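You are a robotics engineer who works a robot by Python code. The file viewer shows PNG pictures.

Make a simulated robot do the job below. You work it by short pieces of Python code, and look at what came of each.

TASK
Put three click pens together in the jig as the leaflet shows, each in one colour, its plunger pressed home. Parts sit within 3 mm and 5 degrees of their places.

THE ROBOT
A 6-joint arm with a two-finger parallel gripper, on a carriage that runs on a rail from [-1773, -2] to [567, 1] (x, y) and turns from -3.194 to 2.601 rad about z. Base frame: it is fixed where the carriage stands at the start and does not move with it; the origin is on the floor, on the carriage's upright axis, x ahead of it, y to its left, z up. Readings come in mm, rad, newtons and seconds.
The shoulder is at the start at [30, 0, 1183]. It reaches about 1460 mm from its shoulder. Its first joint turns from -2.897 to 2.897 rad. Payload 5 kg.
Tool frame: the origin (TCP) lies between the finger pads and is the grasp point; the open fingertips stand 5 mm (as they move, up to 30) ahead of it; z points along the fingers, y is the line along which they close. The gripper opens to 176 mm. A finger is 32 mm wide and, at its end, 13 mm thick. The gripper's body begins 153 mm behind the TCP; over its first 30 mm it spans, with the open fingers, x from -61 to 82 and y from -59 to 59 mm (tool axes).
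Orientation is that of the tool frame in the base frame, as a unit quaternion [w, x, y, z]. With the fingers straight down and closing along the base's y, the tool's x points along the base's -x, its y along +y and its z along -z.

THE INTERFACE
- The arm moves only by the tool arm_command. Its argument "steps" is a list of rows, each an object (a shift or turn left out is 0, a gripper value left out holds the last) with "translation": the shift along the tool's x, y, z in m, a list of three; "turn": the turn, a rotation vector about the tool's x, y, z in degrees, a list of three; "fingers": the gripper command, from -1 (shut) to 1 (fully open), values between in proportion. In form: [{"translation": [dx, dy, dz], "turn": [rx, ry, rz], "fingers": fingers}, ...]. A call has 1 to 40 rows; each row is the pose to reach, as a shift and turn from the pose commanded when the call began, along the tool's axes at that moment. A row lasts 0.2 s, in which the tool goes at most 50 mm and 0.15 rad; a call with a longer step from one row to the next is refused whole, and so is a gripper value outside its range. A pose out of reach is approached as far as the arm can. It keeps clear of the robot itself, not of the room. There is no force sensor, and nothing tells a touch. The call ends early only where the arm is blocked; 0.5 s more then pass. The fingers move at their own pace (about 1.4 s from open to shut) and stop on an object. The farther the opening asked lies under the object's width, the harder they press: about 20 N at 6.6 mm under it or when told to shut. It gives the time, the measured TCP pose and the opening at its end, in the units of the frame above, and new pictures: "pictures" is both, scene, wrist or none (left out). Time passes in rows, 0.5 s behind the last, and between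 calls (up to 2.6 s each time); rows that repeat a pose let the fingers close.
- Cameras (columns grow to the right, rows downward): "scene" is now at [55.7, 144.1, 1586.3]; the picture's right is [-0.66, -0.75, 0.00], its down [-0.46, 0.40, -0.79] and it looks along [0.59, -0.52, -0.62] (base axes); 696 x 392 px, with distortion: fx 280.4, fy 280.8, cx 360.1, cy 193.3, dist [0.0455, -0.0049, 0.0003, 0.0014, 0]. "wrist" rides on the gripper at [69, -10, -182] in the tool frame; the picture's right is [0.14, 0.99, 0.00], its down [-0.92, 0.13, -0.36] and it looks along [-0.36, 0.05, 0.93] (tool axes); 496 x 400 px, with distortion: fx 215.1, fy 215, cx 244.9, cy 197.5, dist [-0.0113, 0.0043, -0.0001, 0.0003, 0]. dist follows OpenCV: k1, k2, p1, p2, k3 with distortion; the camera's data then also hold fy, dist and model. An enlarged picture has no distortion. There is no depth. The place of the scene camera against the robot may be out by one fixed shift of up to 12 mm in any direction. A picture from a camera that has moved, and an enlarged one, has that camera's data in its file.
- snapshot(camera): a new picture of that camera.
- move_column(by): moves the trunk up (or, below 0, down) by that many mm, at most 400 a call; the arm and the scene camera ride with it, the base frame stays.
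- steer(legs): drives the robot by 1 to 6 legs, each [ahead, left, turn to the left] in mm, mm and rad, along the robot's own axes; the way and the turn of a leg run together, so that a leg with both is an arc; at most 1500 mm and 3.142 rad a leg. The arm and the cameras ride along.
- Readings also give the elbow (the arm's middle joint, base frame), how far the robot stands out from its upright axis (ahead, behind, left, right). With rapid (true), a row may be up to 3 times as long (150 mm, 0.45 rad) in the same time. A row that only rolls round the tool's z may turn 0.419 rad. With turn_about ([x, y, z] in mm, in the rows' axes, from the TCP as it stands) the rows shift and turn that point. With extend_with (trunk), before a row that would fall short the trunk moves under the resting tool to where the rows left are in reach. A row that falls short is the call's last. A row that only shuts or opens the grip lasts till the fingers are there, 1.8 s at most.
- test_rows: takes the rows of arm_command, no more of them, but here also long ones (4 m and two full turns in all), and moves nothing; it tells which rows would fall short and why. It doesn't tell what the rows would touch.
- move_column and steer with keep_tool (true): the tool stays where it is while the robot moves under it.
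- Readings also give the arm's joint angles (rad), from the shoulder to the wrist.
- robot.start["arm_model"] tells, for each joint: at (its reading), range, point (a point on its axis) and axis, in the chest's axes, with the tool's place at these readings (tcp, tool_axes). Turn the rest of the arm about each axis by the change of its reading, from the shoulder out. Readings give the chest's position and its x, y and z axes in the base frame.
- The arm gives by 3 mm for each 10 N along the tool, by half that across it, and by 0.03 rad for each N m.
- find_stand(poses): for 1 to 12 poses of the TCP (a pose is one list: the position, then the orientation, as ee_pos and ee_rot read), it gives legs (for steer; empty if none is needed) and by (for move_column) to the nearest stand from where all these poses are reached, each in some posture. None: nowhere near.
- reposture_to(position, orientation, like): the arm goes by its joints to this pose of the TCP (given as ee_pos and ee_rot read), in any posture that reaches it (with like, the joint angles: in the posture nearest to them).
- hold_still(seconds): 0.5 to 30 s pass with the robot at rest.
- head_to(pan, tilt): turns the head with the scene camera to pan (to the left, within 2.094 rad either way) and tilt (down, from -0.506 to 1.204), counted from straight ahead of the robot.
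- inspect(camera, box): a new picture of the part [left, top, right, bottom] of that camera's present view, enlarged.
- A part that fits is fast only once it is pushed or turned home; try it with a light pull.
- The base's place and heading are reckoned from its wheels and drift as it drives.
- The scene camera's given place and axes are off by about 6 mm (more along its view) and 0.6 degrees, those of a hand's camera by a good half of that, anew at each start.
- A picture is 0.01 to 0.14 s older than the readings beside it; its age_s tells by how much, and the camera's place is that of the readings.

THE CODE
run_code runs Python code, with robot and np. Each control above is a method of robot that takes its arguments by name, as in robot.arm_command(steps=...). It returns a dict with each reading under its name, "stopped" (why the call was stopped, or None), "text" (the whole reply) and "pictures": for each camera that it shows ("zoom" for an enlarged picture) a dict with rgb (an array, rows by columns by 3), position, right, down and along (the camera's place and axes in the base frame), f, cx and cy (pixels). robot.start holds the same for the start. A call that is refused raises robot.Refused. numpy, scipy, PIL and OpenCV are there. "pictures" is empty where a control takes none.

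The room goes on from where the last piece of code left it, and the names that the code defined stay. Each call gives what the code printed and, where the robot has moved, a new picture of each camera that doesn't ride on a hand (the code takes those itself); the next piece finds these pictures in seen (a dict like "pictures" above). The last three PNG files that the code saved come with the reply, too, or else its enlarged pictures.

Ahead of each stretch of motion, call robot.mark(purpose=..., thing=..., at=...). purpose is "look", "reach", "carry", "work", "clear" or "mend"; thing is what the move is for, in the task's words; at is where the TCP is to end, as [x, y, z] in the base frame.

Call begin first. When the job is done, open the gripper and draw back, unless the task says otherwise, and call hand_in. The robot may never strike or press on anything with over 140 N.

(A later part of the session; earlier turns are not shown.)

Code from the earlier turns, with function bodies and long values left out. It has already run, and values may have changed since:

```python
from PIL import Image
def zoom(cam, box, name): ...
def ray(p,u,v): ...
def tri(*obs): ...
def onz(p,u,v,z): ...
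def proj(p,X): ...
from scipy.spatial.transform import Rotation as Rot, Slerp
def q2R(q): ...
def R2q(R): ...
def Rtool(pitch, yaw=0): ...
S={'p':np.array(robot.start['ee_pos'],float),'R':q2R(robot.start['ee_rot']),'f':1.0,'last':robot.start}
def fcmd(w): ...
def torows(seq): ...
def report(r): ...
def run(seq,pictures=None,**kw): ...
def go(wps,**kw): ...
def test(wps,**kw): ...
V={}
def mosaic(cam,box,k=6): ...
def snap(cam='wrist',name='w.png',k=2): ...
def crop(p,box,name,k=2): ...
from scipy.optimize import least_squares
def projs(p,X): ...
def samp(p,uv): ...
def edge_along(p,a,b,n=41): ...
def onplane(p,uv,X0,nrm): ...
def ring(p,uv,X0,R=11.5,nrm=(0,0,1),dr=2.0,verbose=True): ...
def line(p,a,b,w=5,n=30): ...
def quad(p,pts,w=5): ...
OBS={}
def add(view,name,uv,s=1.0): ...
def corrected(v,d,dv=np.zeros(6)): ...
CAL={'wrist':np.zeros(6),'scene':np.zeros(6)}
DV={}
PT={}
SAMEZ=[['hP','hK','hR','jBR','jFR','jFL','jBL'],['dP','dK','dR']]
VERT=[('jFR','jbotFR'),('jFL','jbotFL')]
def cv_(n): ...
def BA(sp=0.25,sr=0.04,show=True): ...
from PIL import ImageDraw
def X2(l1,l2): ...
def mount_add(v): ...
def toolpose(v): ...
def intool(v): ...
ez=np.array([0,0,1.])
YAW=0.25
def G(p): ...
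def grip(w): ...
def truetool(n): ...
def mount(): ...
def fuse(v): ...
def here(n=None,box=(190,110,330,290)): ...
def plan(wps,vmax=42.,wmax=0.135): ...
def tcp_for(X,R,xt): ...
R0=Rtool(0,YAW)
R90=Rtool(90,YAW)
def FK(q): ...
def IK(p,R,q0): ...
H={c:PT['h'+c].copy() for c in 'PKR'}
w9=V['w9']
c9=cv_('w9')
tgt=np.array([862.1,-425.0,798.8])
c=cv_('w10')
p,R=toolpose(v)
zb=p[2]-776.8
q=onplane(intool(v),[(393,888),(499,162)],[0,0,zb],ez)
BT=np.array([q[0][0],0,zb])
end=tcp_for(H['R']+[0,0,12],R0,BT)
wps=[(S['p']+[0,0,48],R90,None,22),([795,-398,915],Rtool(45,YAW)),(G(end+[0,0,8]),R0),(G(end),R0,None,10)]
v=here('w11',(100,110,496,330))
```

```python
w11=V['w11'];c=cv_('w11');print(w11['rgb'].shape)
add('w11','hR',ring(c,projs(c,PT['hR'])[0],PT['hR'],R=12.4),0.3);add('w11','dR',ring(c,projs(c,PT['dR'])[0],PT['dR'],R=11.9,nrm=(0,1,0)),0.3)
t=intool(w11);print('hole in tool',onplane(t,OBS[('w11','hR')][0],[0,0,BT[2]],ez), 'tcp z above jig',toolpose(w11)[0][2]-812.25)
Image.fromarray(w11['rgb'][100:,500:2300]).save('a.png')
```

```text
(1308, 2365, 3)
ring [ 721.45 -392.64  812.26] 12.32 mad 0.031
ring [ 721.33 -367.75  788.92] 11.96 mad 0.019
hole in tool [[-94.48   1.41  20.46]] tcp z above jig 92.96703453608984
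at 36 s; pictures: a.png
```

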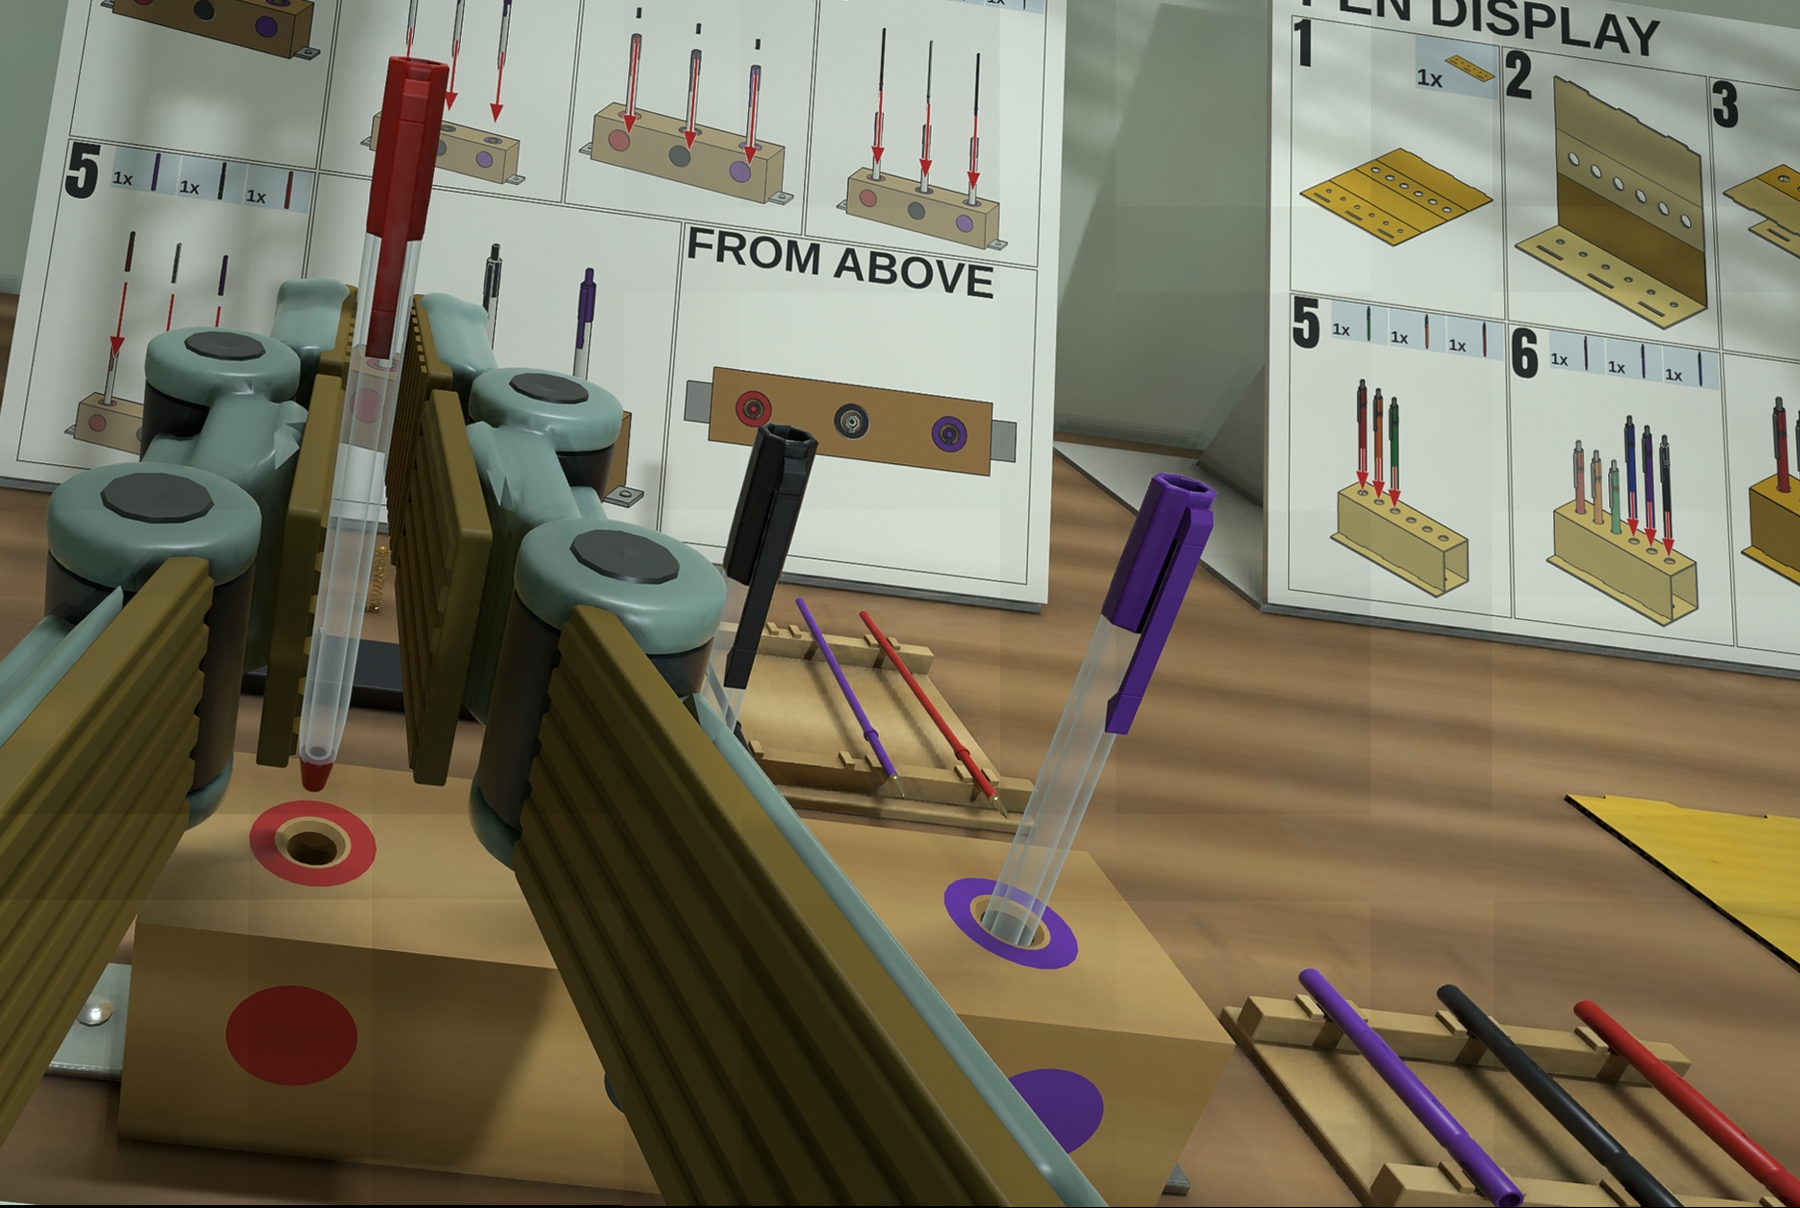

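```python
add('w11','hP',ring(c,(1511,1023),PT['hP'],R=12.4),0.4)
for n,u,s in (('jFL',(136,919),1.5),('jbotFL',(118,1137),1.5),('jFR',(1234,1043),1.5),('jBR',(1087,852),1.5),('sprB top',(381,550),2),('refP end',(801,601),2),('refR end',(864,615),2),('refP tip',(904,798),2),('refR tip',(1006,816),2),('plP end',(1308,977),2),('plP tip',(1509,1198),1.5),('plK end',(1447,993),2),('plR end',(1584,1009),2)): add('w11',n,np.array(u)+[500,100],s)
add('w0','refR tip',(461,221),2)
BA(sp=0.55,sr=0.04,show=['h','spr','ref'])
p11,R11=truetool('w11');e=R11.T@(PT['hR']-p11)-BT;print(p11,'hole-tip in tool',e)
p=S['p']+[-0.6*e[1],-0.6*e[2],0];dz=-e[0]+41.3+(S['p'][2]-p11[2])*0.5;print(dz)
robot.mark(purpose='carry',thing='red barrel',at=(p-[0,0,dz]).tolist())
r=go([(p-[0,0,10],R0,None,10),(p-[0,0,44],R0,None,14),(p-[0,0,dz],R0,None,6)])
robot.mark(purpose='clear',thing='red barrel',at=S['p'].tolist())
r=grip(24)
v=here('w12',(100,110,496,330));Image.fromarray(v['rgb'][100:,500:2300]).save('a.png')
```

```text
ring [ 582.44 -393.02  812.22] 12.33 mad 0.028
cost 63.0 n 356
wrist [ 0.16 -0.2   0.03  0.64 -2.52 -1.42] sd [0.06 0.03 0.05 0.57 0.39 0.4 ]
scene [-0.44  0.5  -0.78  5.26 -2.27  2.79] sd [0.19 0.14 0.15 3.02 4.02 2.49]
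s0 dv [ 0.01  0.    0.    0.03 -0.1   0.02] rms 1.35 []
s1 dv [-0.01 -0.01  0.   -0.08  0.11 -0.02] rms 0.77 []
s2 dv [ 0.01  0.01 -0.    0.07 -0.12  0.03] rms 0.55 []
s4 dv [-0.01  0.   -0.    0.    0.14 -0.05] rms 0.9 []
s6 dv [ 0.   -0.   -0.    0.   -0.04  0.03] rms 1.26 []
w0 dv [-0.01 -0.01 -0.   -0.47  0.24  0.35] rms 1.09 []
w1 dv [ 0.01 -0.02 -0.04 -0.19 -0.17  0.11] rms 0.74 []
w10 dv [ 0.   -0.01  0.01  0.01 -0.18 -0.58] rms 0.51 []
w11 dv [ 0.02  0.01  0.03 -0.9  -0.91 -0.47] rms 0.81 []
w2 dv [ 0.01 -0.01  0.01  0.55 -0.27  0.21] rms 0.73 []
w3 dv [ 0.   -0.02 -0.02 -0.51 -0.02  1.32] rms 0.46 []
w4 dv [-0.02  0.01  0.02  0.12  0.61 -0.54] rms 0.5 []
w5 dv [-0.    0.   -0.01  0.2   0.21  0.01] rms 0.52 []
w6 dv [ 0.01 -0.01 -0.    0.23  0.15 -0.18] rms 0.83 []
w7 dv [-0.02  0.03 -0.01 -0.23  0.45 -0.42] rms 0.77 []
w8 dv [ 0.01  0.03  0.02  0.41 -0.09  0.58] rms 0.62 []
w9 dv [-0.01  0.   -0.01  0.69 -0.19 -0.07] rms 0.7 []
hP [ 582.44 -394.27  812.13] [0.59 0.35 0.3 ]
hK [ 652.46 -394.19  812.15] [0.57 0.32 0.3 ]
hR [ 722.4  -394.09  812.16] [0.55 0.3  0.3 ]
sprA top [ 631.   -338.53  783.33] [0.6 0.4 0.4]
sprA bot [ 630.95 -337.7   760.58] [0.62 0.65 0.78]
sprB top [ 704.07 -580.93  783.96] [0.63 0.5  0.54]
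sprB bot [ 704.3  -580.88  759.25] [0.65 0.53 0.61]
refK tip [ 597.41 -484.27  773.34] [0.69 0.44 0.5 ]
refK end [ 597.35 -599.14  772.14] [0.79 1.48 1.77]
refP tip [ 555.41 -488.79  772.91] [0.73 0.83 0.85]
refP end [ 549.46 -602.76  773.09] [0.78 1.04 1.05]
refR end [ 527.19 -598.75  772.77] [0.76 0.9  0.82]
sprC top [ 555.2  -427.61  783.06] [1.25 0.61 0.92]
sprC bot [ 556.2  -427.56  759.85] [1.25 0.54 0.95]
refR tip [ 527.7  -484.73  773.51] [0.89 1.01 1.15]
[ 723.5  -374.05  906.16] hole-tip in tool [-12.3    1.43  -0.37]
53.64090040216382
t 37.5 pos [ 722.4 -374.   854.7] err [ 0.68 -0.58  2.1 ] rot err(deg,base) [-0.23 -0.12  0.32] w 8.9 stopped None
  joints [0.059, 1.288, 0.0, 1.833, -1.637, 1.574, -0.017] chest [-0.3, 0.0, 1182.8]
t 38.1 pos [ 722.3 -374.   849.5] err [ 0.58 -0.58 -3.1 ] rot err(deg,base) [-0.06  0.17  0.04] w 24.2 stopped None
  joints [0.059, 1.29, 0.0, 1.831, -1.635, 1.571, -0.024] chest [0.1, -0.2, 1182.5]
tcp [ 722.32 -373.88  850.24] off [ 0.6  -0.46 -2.36] rot off [-0.07  0.15  0.07]
at 38 s; pictures: scene, a.png
```

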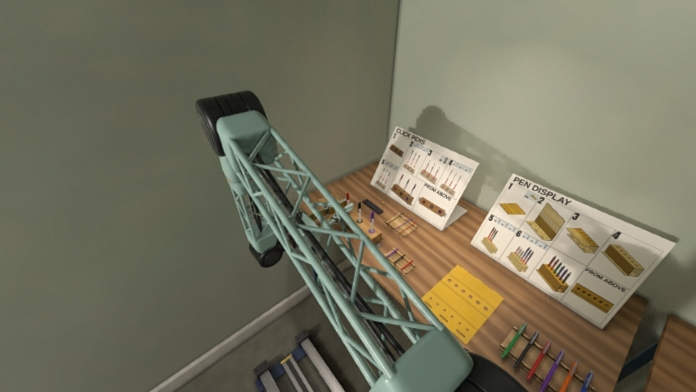

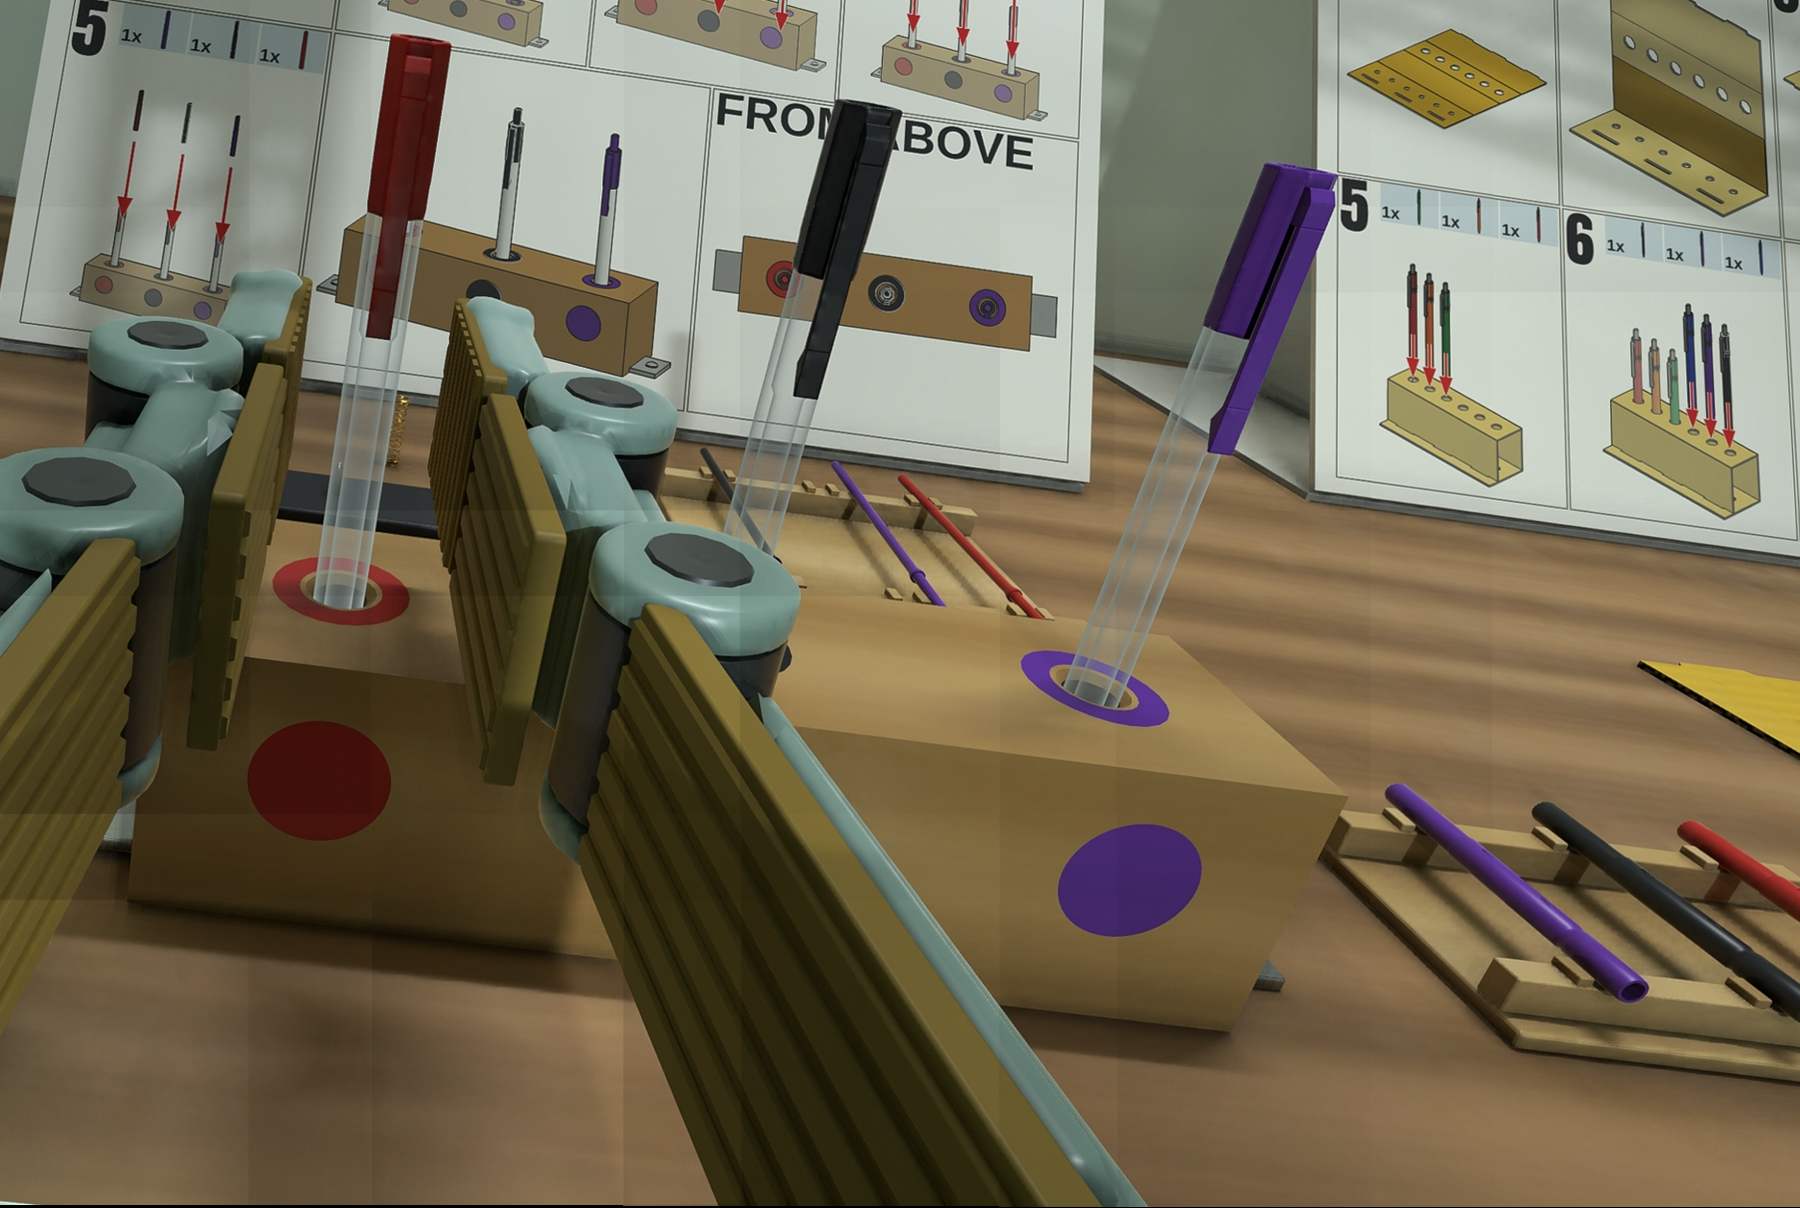

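```python
w12=V['w12'];c=cv_('w12')
for h in ('hR','hP'): add('w12',h,ring(c,projs(c,PT[h])[0],PT[h],R=12.4),0.4)
for h in ('dR','dP'): add('w12',h,ring(c,projs(c,PT[h])[0],PT[h],R=11.9,nrm=(0,1,0)),0.3)
for n,u,s in (('jbotFL',(127,901),1.5),('jbotFR',(1229,1032),1.5),('jFR',(1347,797),1.5),('jBR',(1168,636),1.5),('sprB top',(402,398),2),('sprB bot',(393,464),2),('refP end',(837,464),2),('refR end',(904,479),2),('refK end',(705,451),2),('plP end',(1394,792),2),('plP tip',(1633,989),1.5),('plK end',(1542,811),2),('plR end',(1687,830),2)): add('w12',n,np.array(u)+[500,100],s)
V['s12']=mosaic('scene',[320,170,436,280])
BA(sp=0.55,sr=0.04,show=['h','spr'])
crop(V['s12'],(80,120,430,480),'a.png',3)
crop(w11,(1630,540,1750,660),'b.png',7)
crop(w9,(880,1030,1010,1210),'c.png',6)
```

```text
ring [ 722.63 -393.68  812.16] 12.34 mad 0.036
ring [ 583.4  -393.53  812.13] 12.33 mad 0.044
ring [ 722.63 -367.78  789.85] 11.93 mad 0.013
ring [ 582.91 -367.96  789.63] 11.95 mad 0.011
cost 69.4 n 390
wrist [ 0.16 -0.2   0.01  0.68 -2.57 -1.45] sd [0.06 0.03 0.04 0.57 0.38 0.39]
scene [-0.42  0.49 -0.79  5.56 -1.84  2.91] sd [0.19 0.14 0.14 3.01 3.93 2.46]
s0 dv [ 0.01  0.    0.    0.03 -0.1   0.02] rms 1.35 []
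s1 dv [-0.01 -0.01  0.   -0.08  0.12 -0.02] rms 0.75 []
s2 dv [ 0.01  0.01 -0.    0.07 -0.12  0.03] rms 0.54 []
s4 dv [-0.01 -0.   -0.   -0.    0.14 -0.05] rms 0.91 []
s6 dv [ 0.   -0.   -0.    0.01 -0.04  0.03] rms 1.27 []
w0 dv [-0.01 -0.01  0.01 -0.49  0.24  0.37] rms 1.11 []
w1 dv [ 0.01 -0.02 -0.03 -0.2  -0.18  0.16] rms 0.74 []
w10 dv [ 0.   -0.    0.01 -0.03 -0.19 -0.59] rms 0.51 []
w11 dv [ 0.02  0.01  0.04 -0.94 -0.86 -0.36] rms 0.76 []
w12 dv [-0.   -0.01 -0.05  0.25 -0.19 -0.46] rms 0.85 []
w2 dv [ 0.01 -0.01  0.01  0.51 -0.27  0.2 ] rms 0.81 []
w3 dv [ 0.   -0.02 -0.01 -0.55 -0.02  1.31] rms 0.45 []
w4 dv [-0.02  0.01  0.03  0.11  0.65 -0.46] rms 0.47 []
w5 dv [-0.   -0.   -0.01  0.2   0.24  0.06] rms 0.6 []
w6 dv [ 0.01 -0.01  0.    0.22  0.19 -0.14] rms 0.74 []
w7 dv [-0.02  0.03 -0.01 -0.26  0.44 -0.42] rms 0.77 []
w8 dv [ 0.01  0.02  0.02  0.39 -0.06  0.67] rms 0.61 []
w9 dv [-0.01  0.01 -0.01  0.67 -0.15  0.01] rms 0.73 []
hP [ 582.42 -394.36  812.09] [0.59 0.32 0.28]
hK [ 652.45 -394.28  812.11] [0.56 0.3  0.28]
hR [ 722.39 -394.16  812.13] [0.55 0.29 0.28]
sprA top [ 630.97 -338.62  783.3 ] [0.6  0.39 0.39]
sprA bot [ 630.93 -337.78  760.55] [0.62 0.64 0.77]
sprB top [ 704.1  -581.06  783.85] [0.61 0.48 0.5 ]
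sprB bot [ 704.24 -580.9   759.44] [0.63 0.51 0.57]
sprC top [ 555.2  -427.73  783.03] [1.25 0.59 0.92]
sprC bot [ 556.21 -427.68  759.82] [1.25 0.52 0.94]
at 38 s; pictures: a.png, b.png, c.png
```

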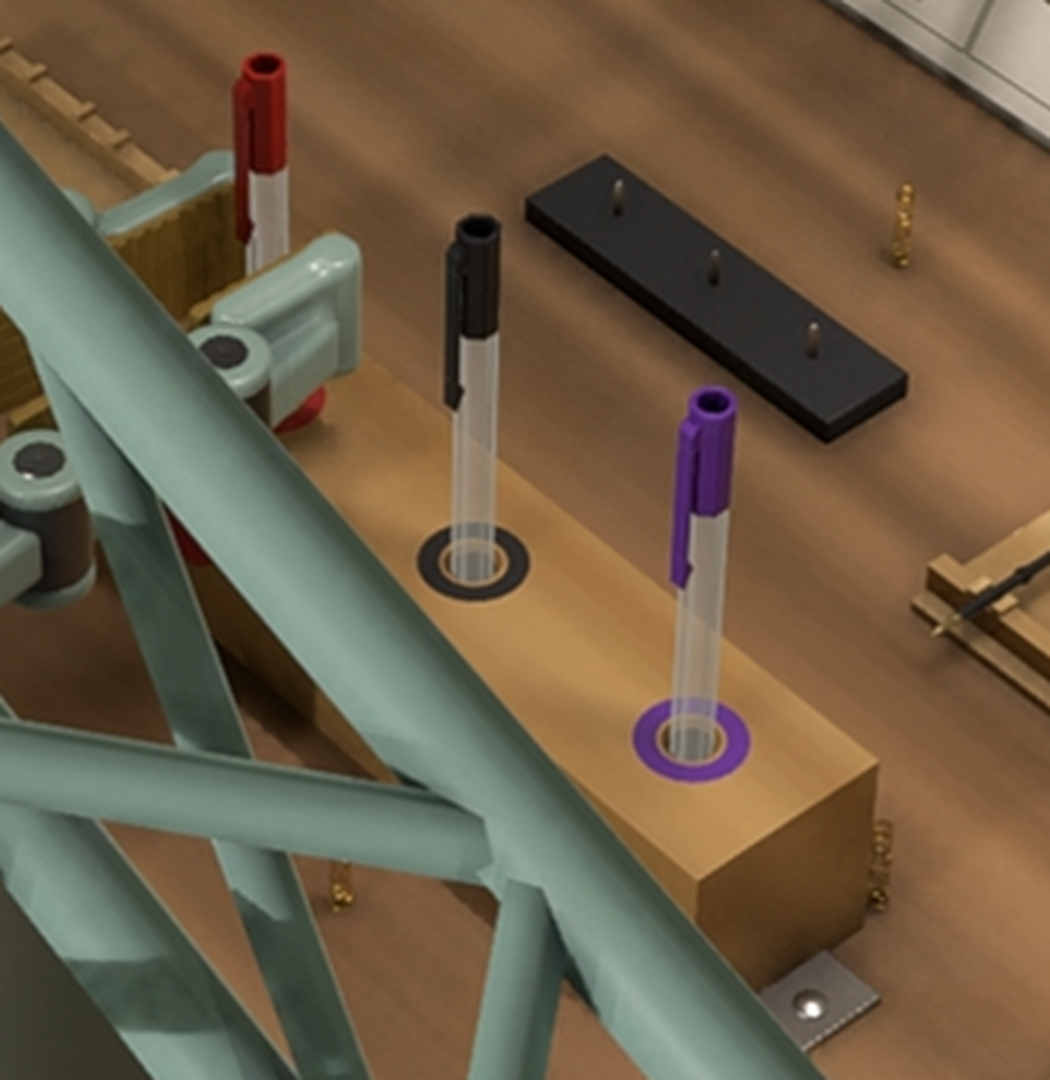

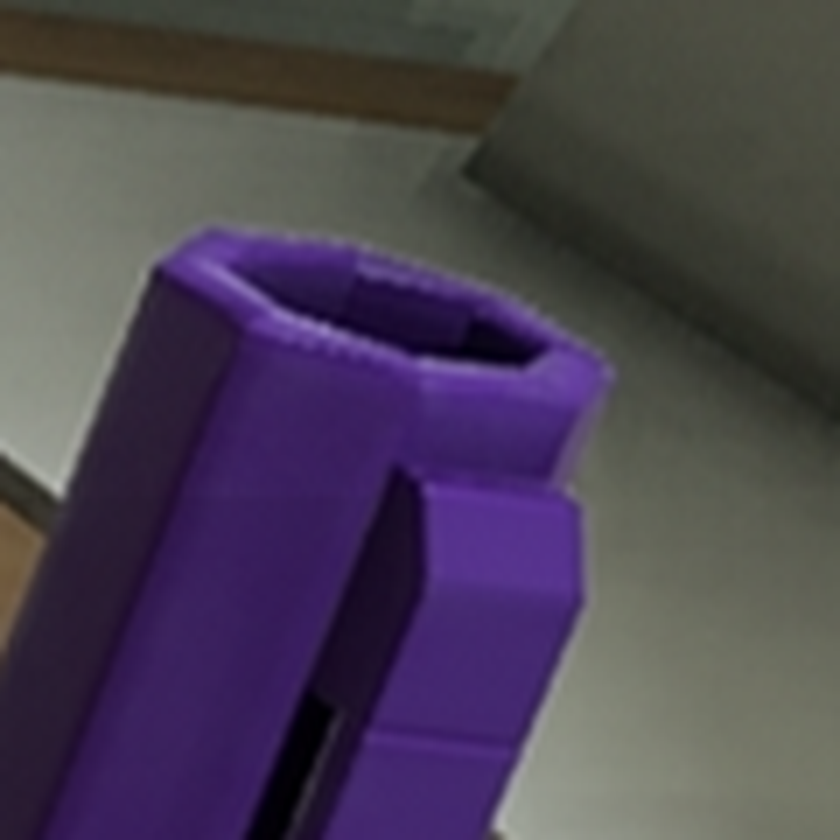

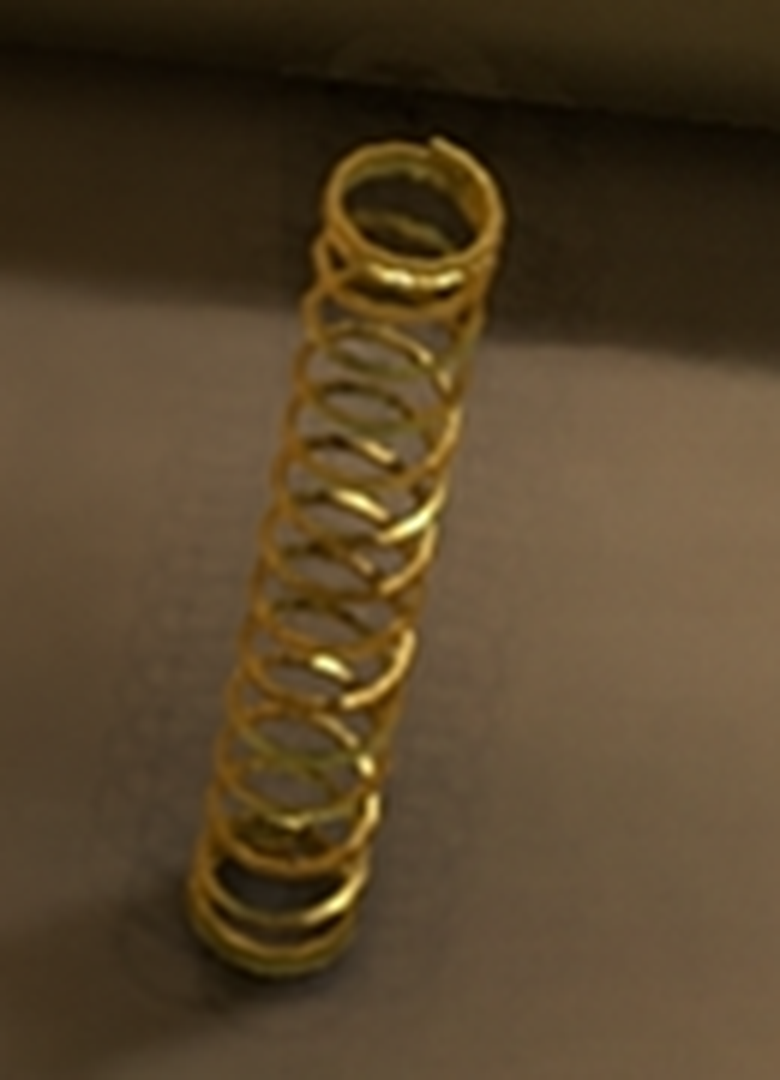

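```python
for n,u in (('mR',(167.7,141)),('mK',(239,194.7)),('mP',(317.3,253.7))): add('s12',n,u,0.8)
c=cv_('s12')
for h in ('hK','hP'): add('s12',h,ring(c,projs(c,PT[h])[0],PT[h],R=12.4),0.3)
add('s12','jFR',(312,412.7),1);add('s12','jBR',(372.3,374.3),1)
add('w11','mP',(1684.7,583.2),1);add('w11','mK',(1286,535),1.5);add('w8','mP',(1285,533),1.5)
add('w12','mR',(921,138),1.5);add('w12','mK',(1369,205),1.5);add('w12','mP',(1801,269),1.5)
add('w9','sprA top',(948.7,1063.7),1);add('w9','sprA bot',(925,1180.5),1)
VERT+= [('sprA top','sprA bot'),('sprB top','sprB bot'),('sprC top','sprC bot')]
SAMEZ+=[['sprA top','sprB top','sprC top'],['mR','mK','mP']]
BA(sp=0.55,sr=0.04,show=['m','spr'])
R100=Rtool(100,YAW)
OFF=np.array([0.1,-0.3,-1.0])
# the spring's axis passes 3 mm inside the pads' corner, at the level of the fingertips
CORN=np.array([13.0,0,29.0])
A=PT['sprA top'].copy()
gA=tcp_for(A-[0,0,9.5],R100,CORN);print(gA)
robot.mark(purpose='reach',thing='spring',at=gA.tolist())
wps=[(S['p']+[0,34,4],R0,None,22),([680,-312,872],Rtool(50,YAW),fcmd(14)),(G(gA+[0,3,45]),R100),(G(gA+[0,0,18]),R100,None,14)]
test(wps)
r=go(wps)
v=here('w13',(130,60,400,300));Image.fromarray(v['rgb']).save('a.png')
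```

```text
ring [ 652.33 -393.93  812.11] 12.32 mad 0.094
ring [ 582.25 -394.1   812.09] 12.34 mad 0.073
cost 74.2 n 419
wrist [ 0.13 -0.2   0.02  0.61 -2.69 -1.43] sd [0.05 0.03 0.04 0.56 0.36 0.38]
scene [-0.41  0.5  -0.81  5.28 -1.64  3.65] sd [0.15 0.13 0.13 2.8  3.01 2.05]
s0 dv [ 0.01  0.    0.01  0.02 -0.09 -0.01] rms 1.37 []
s1 dv [-0.02 -0.01  0.   -0.07  0.14 -0.02] rms 0.76 []
s12 dv [ 0.01  0.   -0.    0.03 -0.07  0.05] rms 0.37 []
s2 dv [ 0.01  0.01 -0.    0.06 -0.12  0.02] rms 0.56 []
s4 dv [-0.01 -0.   -0.   -0.01  0.15 -0.05] rms 0.96 []
s6 dv [-0.   -0.   -0.    0.   -0.01  0.03] rms 1.25 []
w0 dv [-0.01 -0.01  0.   -0.47  0.24  0.34] rms 1.15 []
w1 dv [ 0.02 -0.02 -0.03 -0.2  -0.22  0.18] rms 0.79 []
w10 dv [ 0.   -0.01  0.01 -0.03 -0.17 -0.57] rms 0.5 []
w11 dv [ 0.01  0.01  0.04 -0.94 -0.86 -0.32] rms 0.75 []
w12 dv [-0.   -0.01 -0.06  0.23 -0.19 -0.48] rms 0.78 []
w2 dv [ 0.01 -0.01  0.01  0.52 -0.29  0.19] rms 0.89 []
w3 dv [ 0.   -0.03 -0.01 -0.55 -0.    1.32] rms 0.46 []
w4 dv [-0.02  0.01  0.02  0.1   0.65 -0.45] rms 0.49 []
w5 dv [-0.   -0.   -0.01  0.19  0.25  0.05] rms 0.6 []
w6 dv [ 0.   -0.01  0.    0.21  0.19 -0.12] rms 0.58 []
w7 dv [-0.02  0.03 -0.01 -0.27  0.45 -0.42] rms 0.85 []
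w8 dv [ 0.02  0.02  0.03  0.41 -0.06  0.64] rms 0.61 []
w9 dv [-0.01  0.   -0.01  0.67 -0.14 -0.  ] rms 0.72 []
sprA top [ 631.12 -338.45  783.54] [0.58 0.36 0.35]
sprA bot [ 631.11 -338.37  760.18] [0.58 0.4  0.47]
sprB top [ 704.19 -581.07  783.55] [0.59 0.43 0.35]
sprB bot [ 704.23 -581.02  759.21] [0.6  0.44 0.51]
sprC top [ 555.92 -427.66  783.55] [0.78 0.45 0.35]
sprC bot [ 555.94 -427.62  759.54] [0.8  0.44 0.59]
mR [ 722.94 -393.85  908.11] [0.59 0.76 0.32]
mK [ 652.78 -393.68  908.11] [0.61 0.59 0.32]
mP [ 582.15 -394.73  908.12] [0.64 0.51 0.32]
[ 631.09 -330.68  804.86]
every row is in reach
t 42.8 pos [ 631.2 -331.5  822.8] err [ 0.21 -1.12 -1.06] rot err(deg,base) [0.31 0.2  0.26] w 14.4 stopped None
  joints [0.574, 0.848, 0.0, 1.95, 0.328, 0.468, -2.456] chest [0.1, -0.3, 1182.6]
tcp [ 631.11 -331.15  823.53] off [ 0.12 -0.77 -0.33] rot off [0.24 0.19 0.21]
at 43 s; pictures: scene, a.png
```

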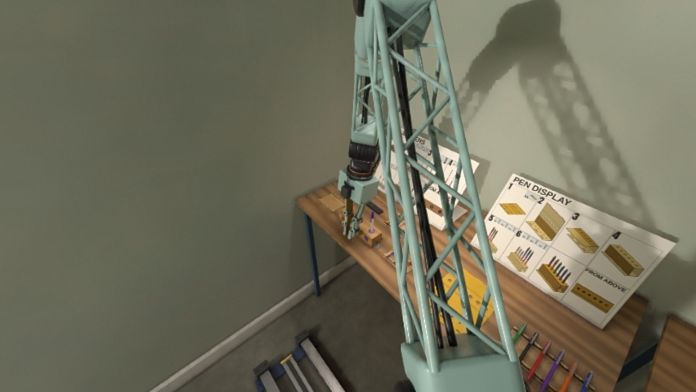

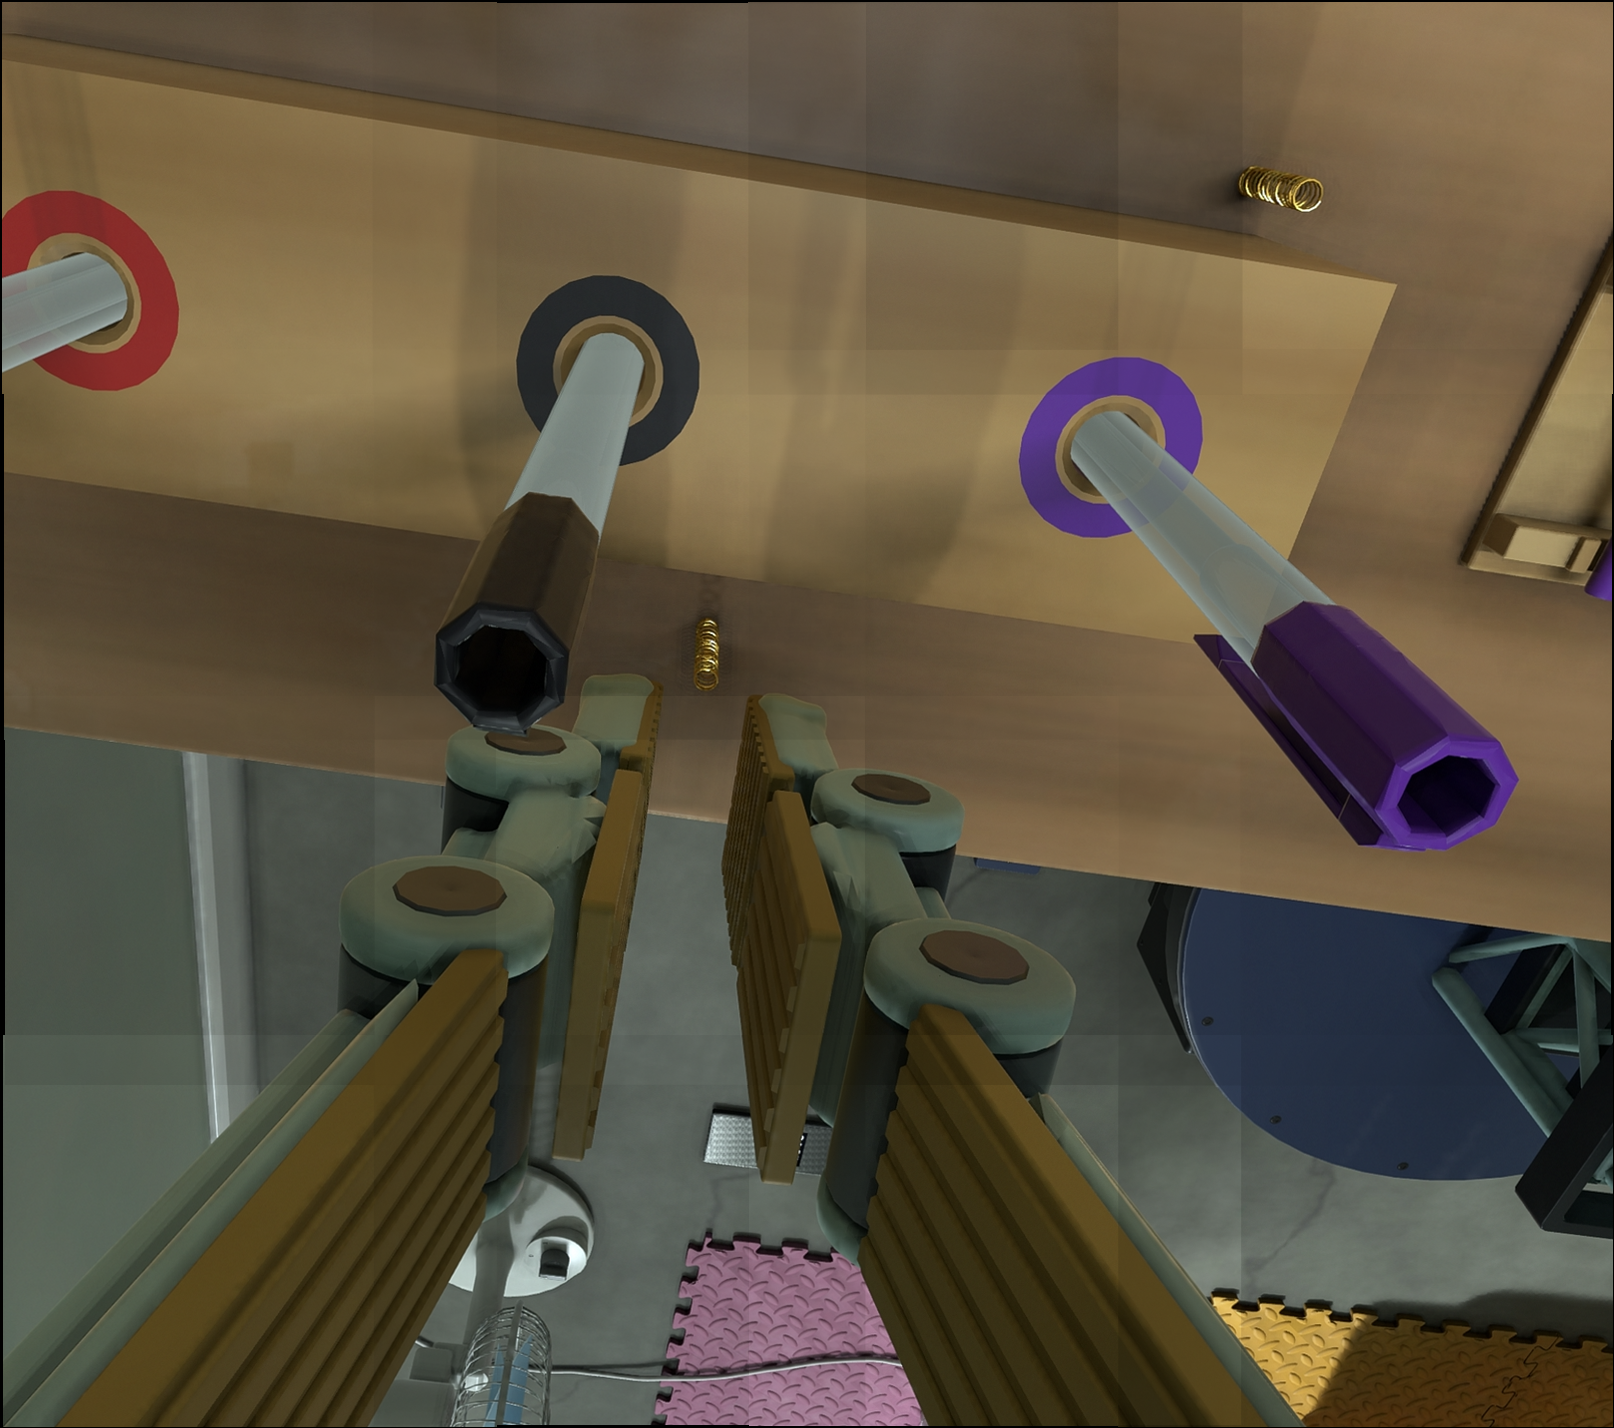

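```python
w13=V['w13'];c=cv_('w13')
for h in ('hR','hK','hP'): add('w13',h,ring(c,projs(c,PT[h])[0],PT[h],R=12.4),0.4)
add('w13','mP',ring(c,(1451,792),PT['mP'],R=5.3,dr=0.8),0.8);add('w13','mK',ring(c,(502,665),PT['mK'],R=5.3,dr=0.8),0.8)
ring(c,(1451,792),PT['mP'],R=3.6,dr=0.6)
for n,u,s in (('jBR',(1397,284),1),('sprA top',(706.5,679),1),('sprA bot',(708,629),1.5),('sprC top',(1307,194),1),('sprC bot',(1252,183),1.5)): add('w13',n,u,s)
V['s13']=mosaic('scene',[310,180,426,275]);c=cv_('s13')
BA(sp=0.55,sr=0.04,show=['m','spr'])
p,R=truetool('w13');print('tcp',p,'spring top in tool',R.T@(PT['sprA top']-p))
im=Image.fromarray(V['s13']['rgb']).crop((120,150,400,420)).resize((1120,1080),Image.LANCZOS);d=ImageDraw.Draw(im);c=cv_('s13')
def dot(d,c,X,o=(0,0),k=1,col=(0,255,255),r=3):
    for u in projs(c,X):
        u=(u-np.array(o)+0.5)*k-0.5;d.ellipse([u[0]-r,u[1]-r,u[0]+r,u[1]+r],outline=col)
dot(d,c,[p+R@np.array([x,y,29]) for x in (-16,16) for y in (-7,7,20)],(120,150),4);dot(d,c,[PT['sprA top'],PT['sprA bot']],(120,150),4)
im.save('a.png')
im=Image.fromarray(w13['rgb']).crop((560,580,860,830)).resize((1200,1000),Image.LANCZOS);d=ImageDraw.Draw(im)
dot(d,intool(w13),[[16,y,z] for y in (-7.2,7.2) for z in (29,25,20)],(560,580),4);im.save('b.png')
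```

```text
ring [ 721.85 -394.45  812.12] 12.35 mad 0.036
ring [ 652.2  -394.55  812.11] 12.36 mad 0.03
ring [ 582.55 -394.61  812.09] 12.36 mad 0.026
ring [ 582.61 -395.19  908.12] 4.62 mad 0.103
ring [ 652.14 -394.71  908.11] 4.74 mad 0.159
ring [ 582.67 -395.22  908.12] 3.28 mad 0.063
cost 79.4 n 439
wrist [ 0.15 -0.2   0.02  0.65 -2.49 -1.51] sd [0.05 0.03 0.04 0.53 0.32 0.34]
scene [-0.41  0.48 -0.78  5.71 -1.62  3.67] sd [0.14 0.12 0.11 2.52 2.96 2.02]
s0 dv [ 0.01 -0.    0.    0.01 -0.07 -0.01] rms 1.37 []
s1 dv [-0.01 -0.01 -0.   -0.07  0.12 -0.03] rms 0.8 []
s12 dv [ 0.01  0.   -0.    0.03 -0.05  0.07] rms 0.39 []
s2 dv [ 0.01  0.   -0.    0.05 -0.1   0.01] rms 0.57 []
s4 dv [-0.01 -0.   -0.   -0.01  0.12 -0.04] rms 1.0 []
s6 dv [-0.    0.   -0.    0.01 -0.01  0.02] rms 1.25 []
w0 dv [-0.01 -0.01  0.01 -0.39  0.14  0.47] rms 1.15 []
w1 dv [ 0.01 -0.02 -0.04 -0.17 -0.19  0.24] rms 0.77 []
w10 dv [ 0.01 -0.01  0.01 -0.05 -0.27 -0.47] rms 0.51 []
w11 dv [ 0.01  0.01  0.04 -0.9  -0.87 -0.34] rms 0.81 []
w12 dv [-0.   -0.01 -0.06  0.26 -0.19 -0.48] rms 0.78 []
w13 dv [ 0.   -0.    0.   -0.25  0.41 -0.47] rms 0.61 []
w2 dv [ 0.01 -0.01  0.01  0.52 -0.37  0.28] rms 0.9 []
w3 dv [ 0.01 -0.03 -0.01 -0.56 -0.1   1.43] rms 0.46 []
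w4 dv [-0.02  0.01  0.03  0.13  0.66 -0.45] rms 0.5 []
w5 dv [-0.   -0.   -0.01  0.22  0.25  0.04] rms 0.59 []
w6 dv [ 0.   -0.   -0.    0.24  0.2  -0.11] rms 0.53 []
w7 dv [-0.02  0.04 -0.01 -0.28  0.35 -0.3 ] rms 0.91 []
w8 dv [ 0.01  0.02  0.03  0.45 -0.04  0.65] rms 0.6 []
w9 dv [-0.01  0.   -0.01  0.73 -0.14 -0.01] rms 0.75 []
sprA top [ 630.99 -338.31  783.46] [0.55 0.29 0.3 ]
sprA bot [ 630.99 -338.2   760.18] [0.56 0.32 0.37]
sprB top [ 704.12 -581.06  783.47] [0.57 0.42 0.3 ]
sprB bot [ 704.17 -581.01  759.15] [0.58 0.43 0.5 ]
sprC top [ 556.12 -427.73  783.46] [0.6  0.32 0.31]
sprC bot [ 556.01 -427.57  759.71] [0.62 0.34 0.45]
mR [ 722.86 -393.9   908.  ] [0.57 0.71 0.28]
mK [ 652.43 -394.06  907.98] [0.55 0.28 0.27]
mP [ 582.13 -394.54  908.  ] [0.57 0.29 0.27]
tcp [ 631.33 -331.02  824.14] spring top in tool [14.4   0.26 38.74]
at 43 s; pictures: a.png, b.png
```

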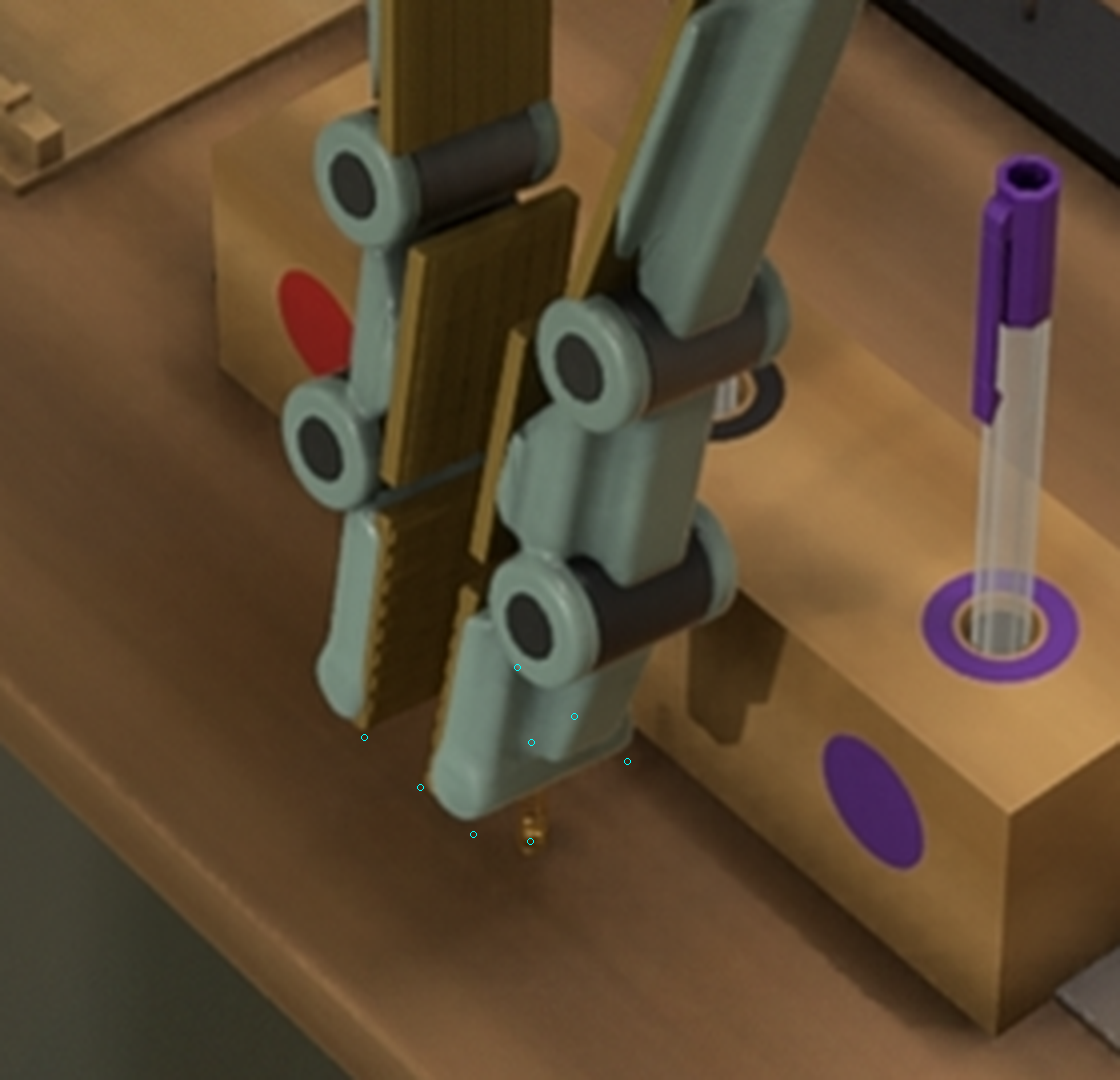

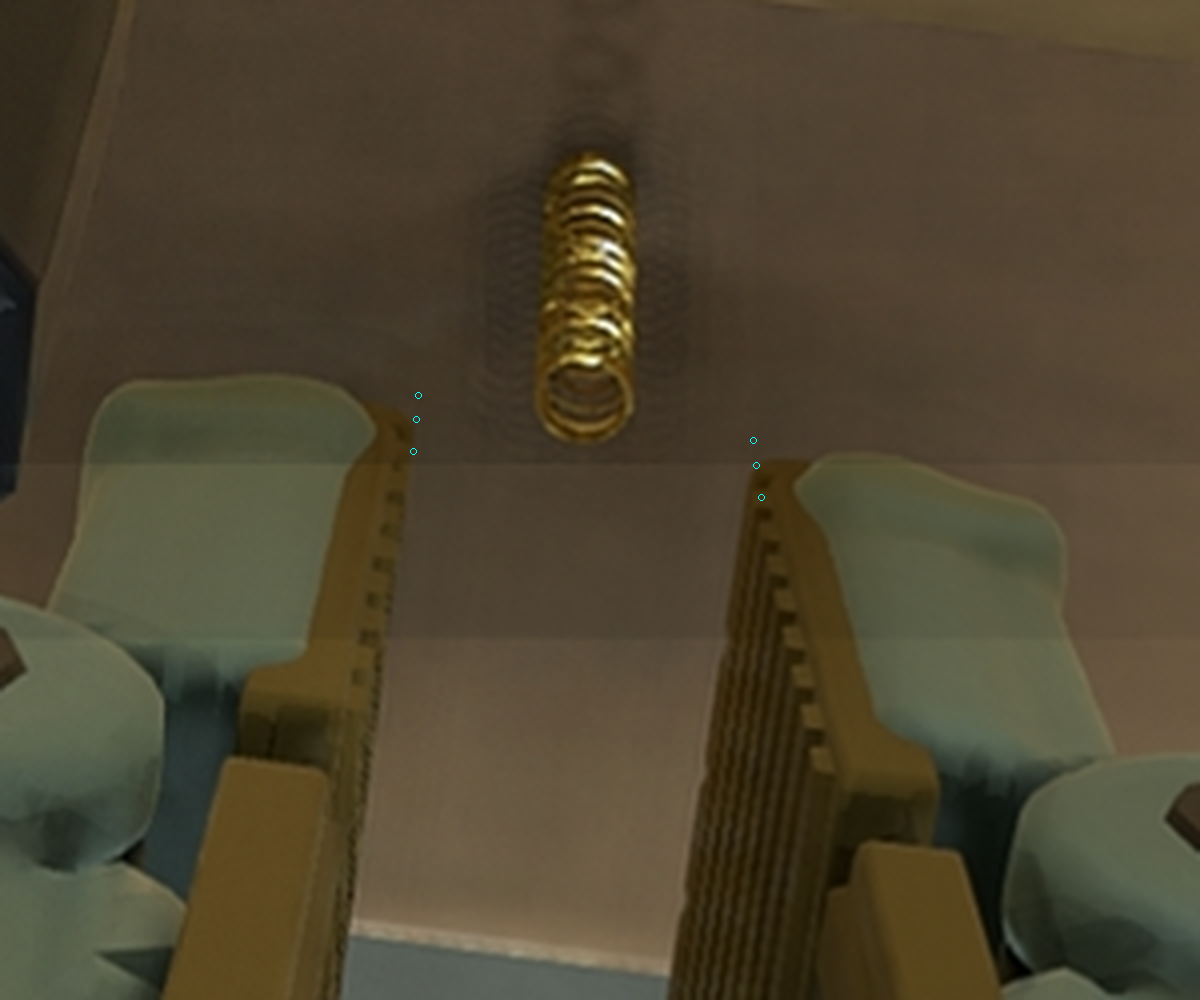

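```python
CORN=np.array([12.5,0,28.0])
def pnp(v,obs,sp=0.6,sr=0.05):
    """refine one view's pose from known points; obs: list of (name,uv,sigma)"""
    vs={k:x for k,x in v.items() if k!='rgb'};X=np.array([PT[o[0]] for o in obs]);U=np.array([o[1] for o in obs]);sg=np.array([o[2] for o in obs])
    f=lambda d:np.r_[((projs(corrected(vs,CAL[v['cam']],d),X)-U)/sg[:,None]).ravel(),d[:3]/sr,d[3:]/sp]
    s=least_squares(f,np.zeros(6),loss='soft_l1',f_scale=2);return s.x,s.fun[:-6].reshape(-1,2)*sg[:,None]
def vis(v,X,m=60):
    u=projs(v,X)[0];return m<u[0]<v['rgb'].shape[1]-m and m<u[1]<v['rgb'].shape[0]-m and (X-v['position'])@v['along']>0
def locate(n,names=('hR','hK','hP'),extra=()):
    c=cv_(n);obs=list(extra)
    for h in names:
        if vis(c,PT[h],10):
            top=h[0]=='h'
            obs.append((h,ring(c,projs(c,PT[h])[0],PT[h],R=12.35 if top else 11.95,nrm=(0,0,1) if top else (0,1,0),dr=2.4),0.5))
    for o in obs: add(n,*o)
    DV[n],e=pnp(V[n],obs);p,R=truetool(n)
    print('located tcp',p,'off',p-V[n]['cmd'][0],'rot off',Rot.from_matrix(R@V[n]['cmd'][1].T).as_rotvec(degrees=True),'res',np.round(np.abs(e).max(),2));return p,R
r=go([(S['p']+[-0.1,0.4,-20],R100,None,8)])
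v=here('w14',(130,60,400,300));p,R=locate('w14');print('spring top in tool',R.T@(PT['sprA top']-p))
crop(v,(560,580,860,830),'a.png',4)
```

```text
t 43.8 pos [ 630.7 -330.7  802. ] err [-0.19 -0.72 -1.86] rot err(deg,base) [0.31 0.2  0.26] w 14.4 stopped None
  joints [0.574, 0.878, 0.0, 1.948, 0.347, 0.442, -2.477] chest [0.2, -0.2, 1182.6]
tcp [ 630.91 -329.86  803.01] off [ 0.02  0.12 -0.85] rot off [0.32 0.29 0.23]
ring [ 652.39 -393.22  812.01] 12.45 mad 0.035
ring [ 582.27 -393.31  812.  ] 12.45 mad 0.027
located tcp [ 630.98 -330.75  802.75] off [ 0.09 -0.77 -1.11] rot off [0.31 0.29 0.23] res 0.1
spring top in tool [10.89 -0.05 17.63]
at 44 s; pictures: scene, a.png
```

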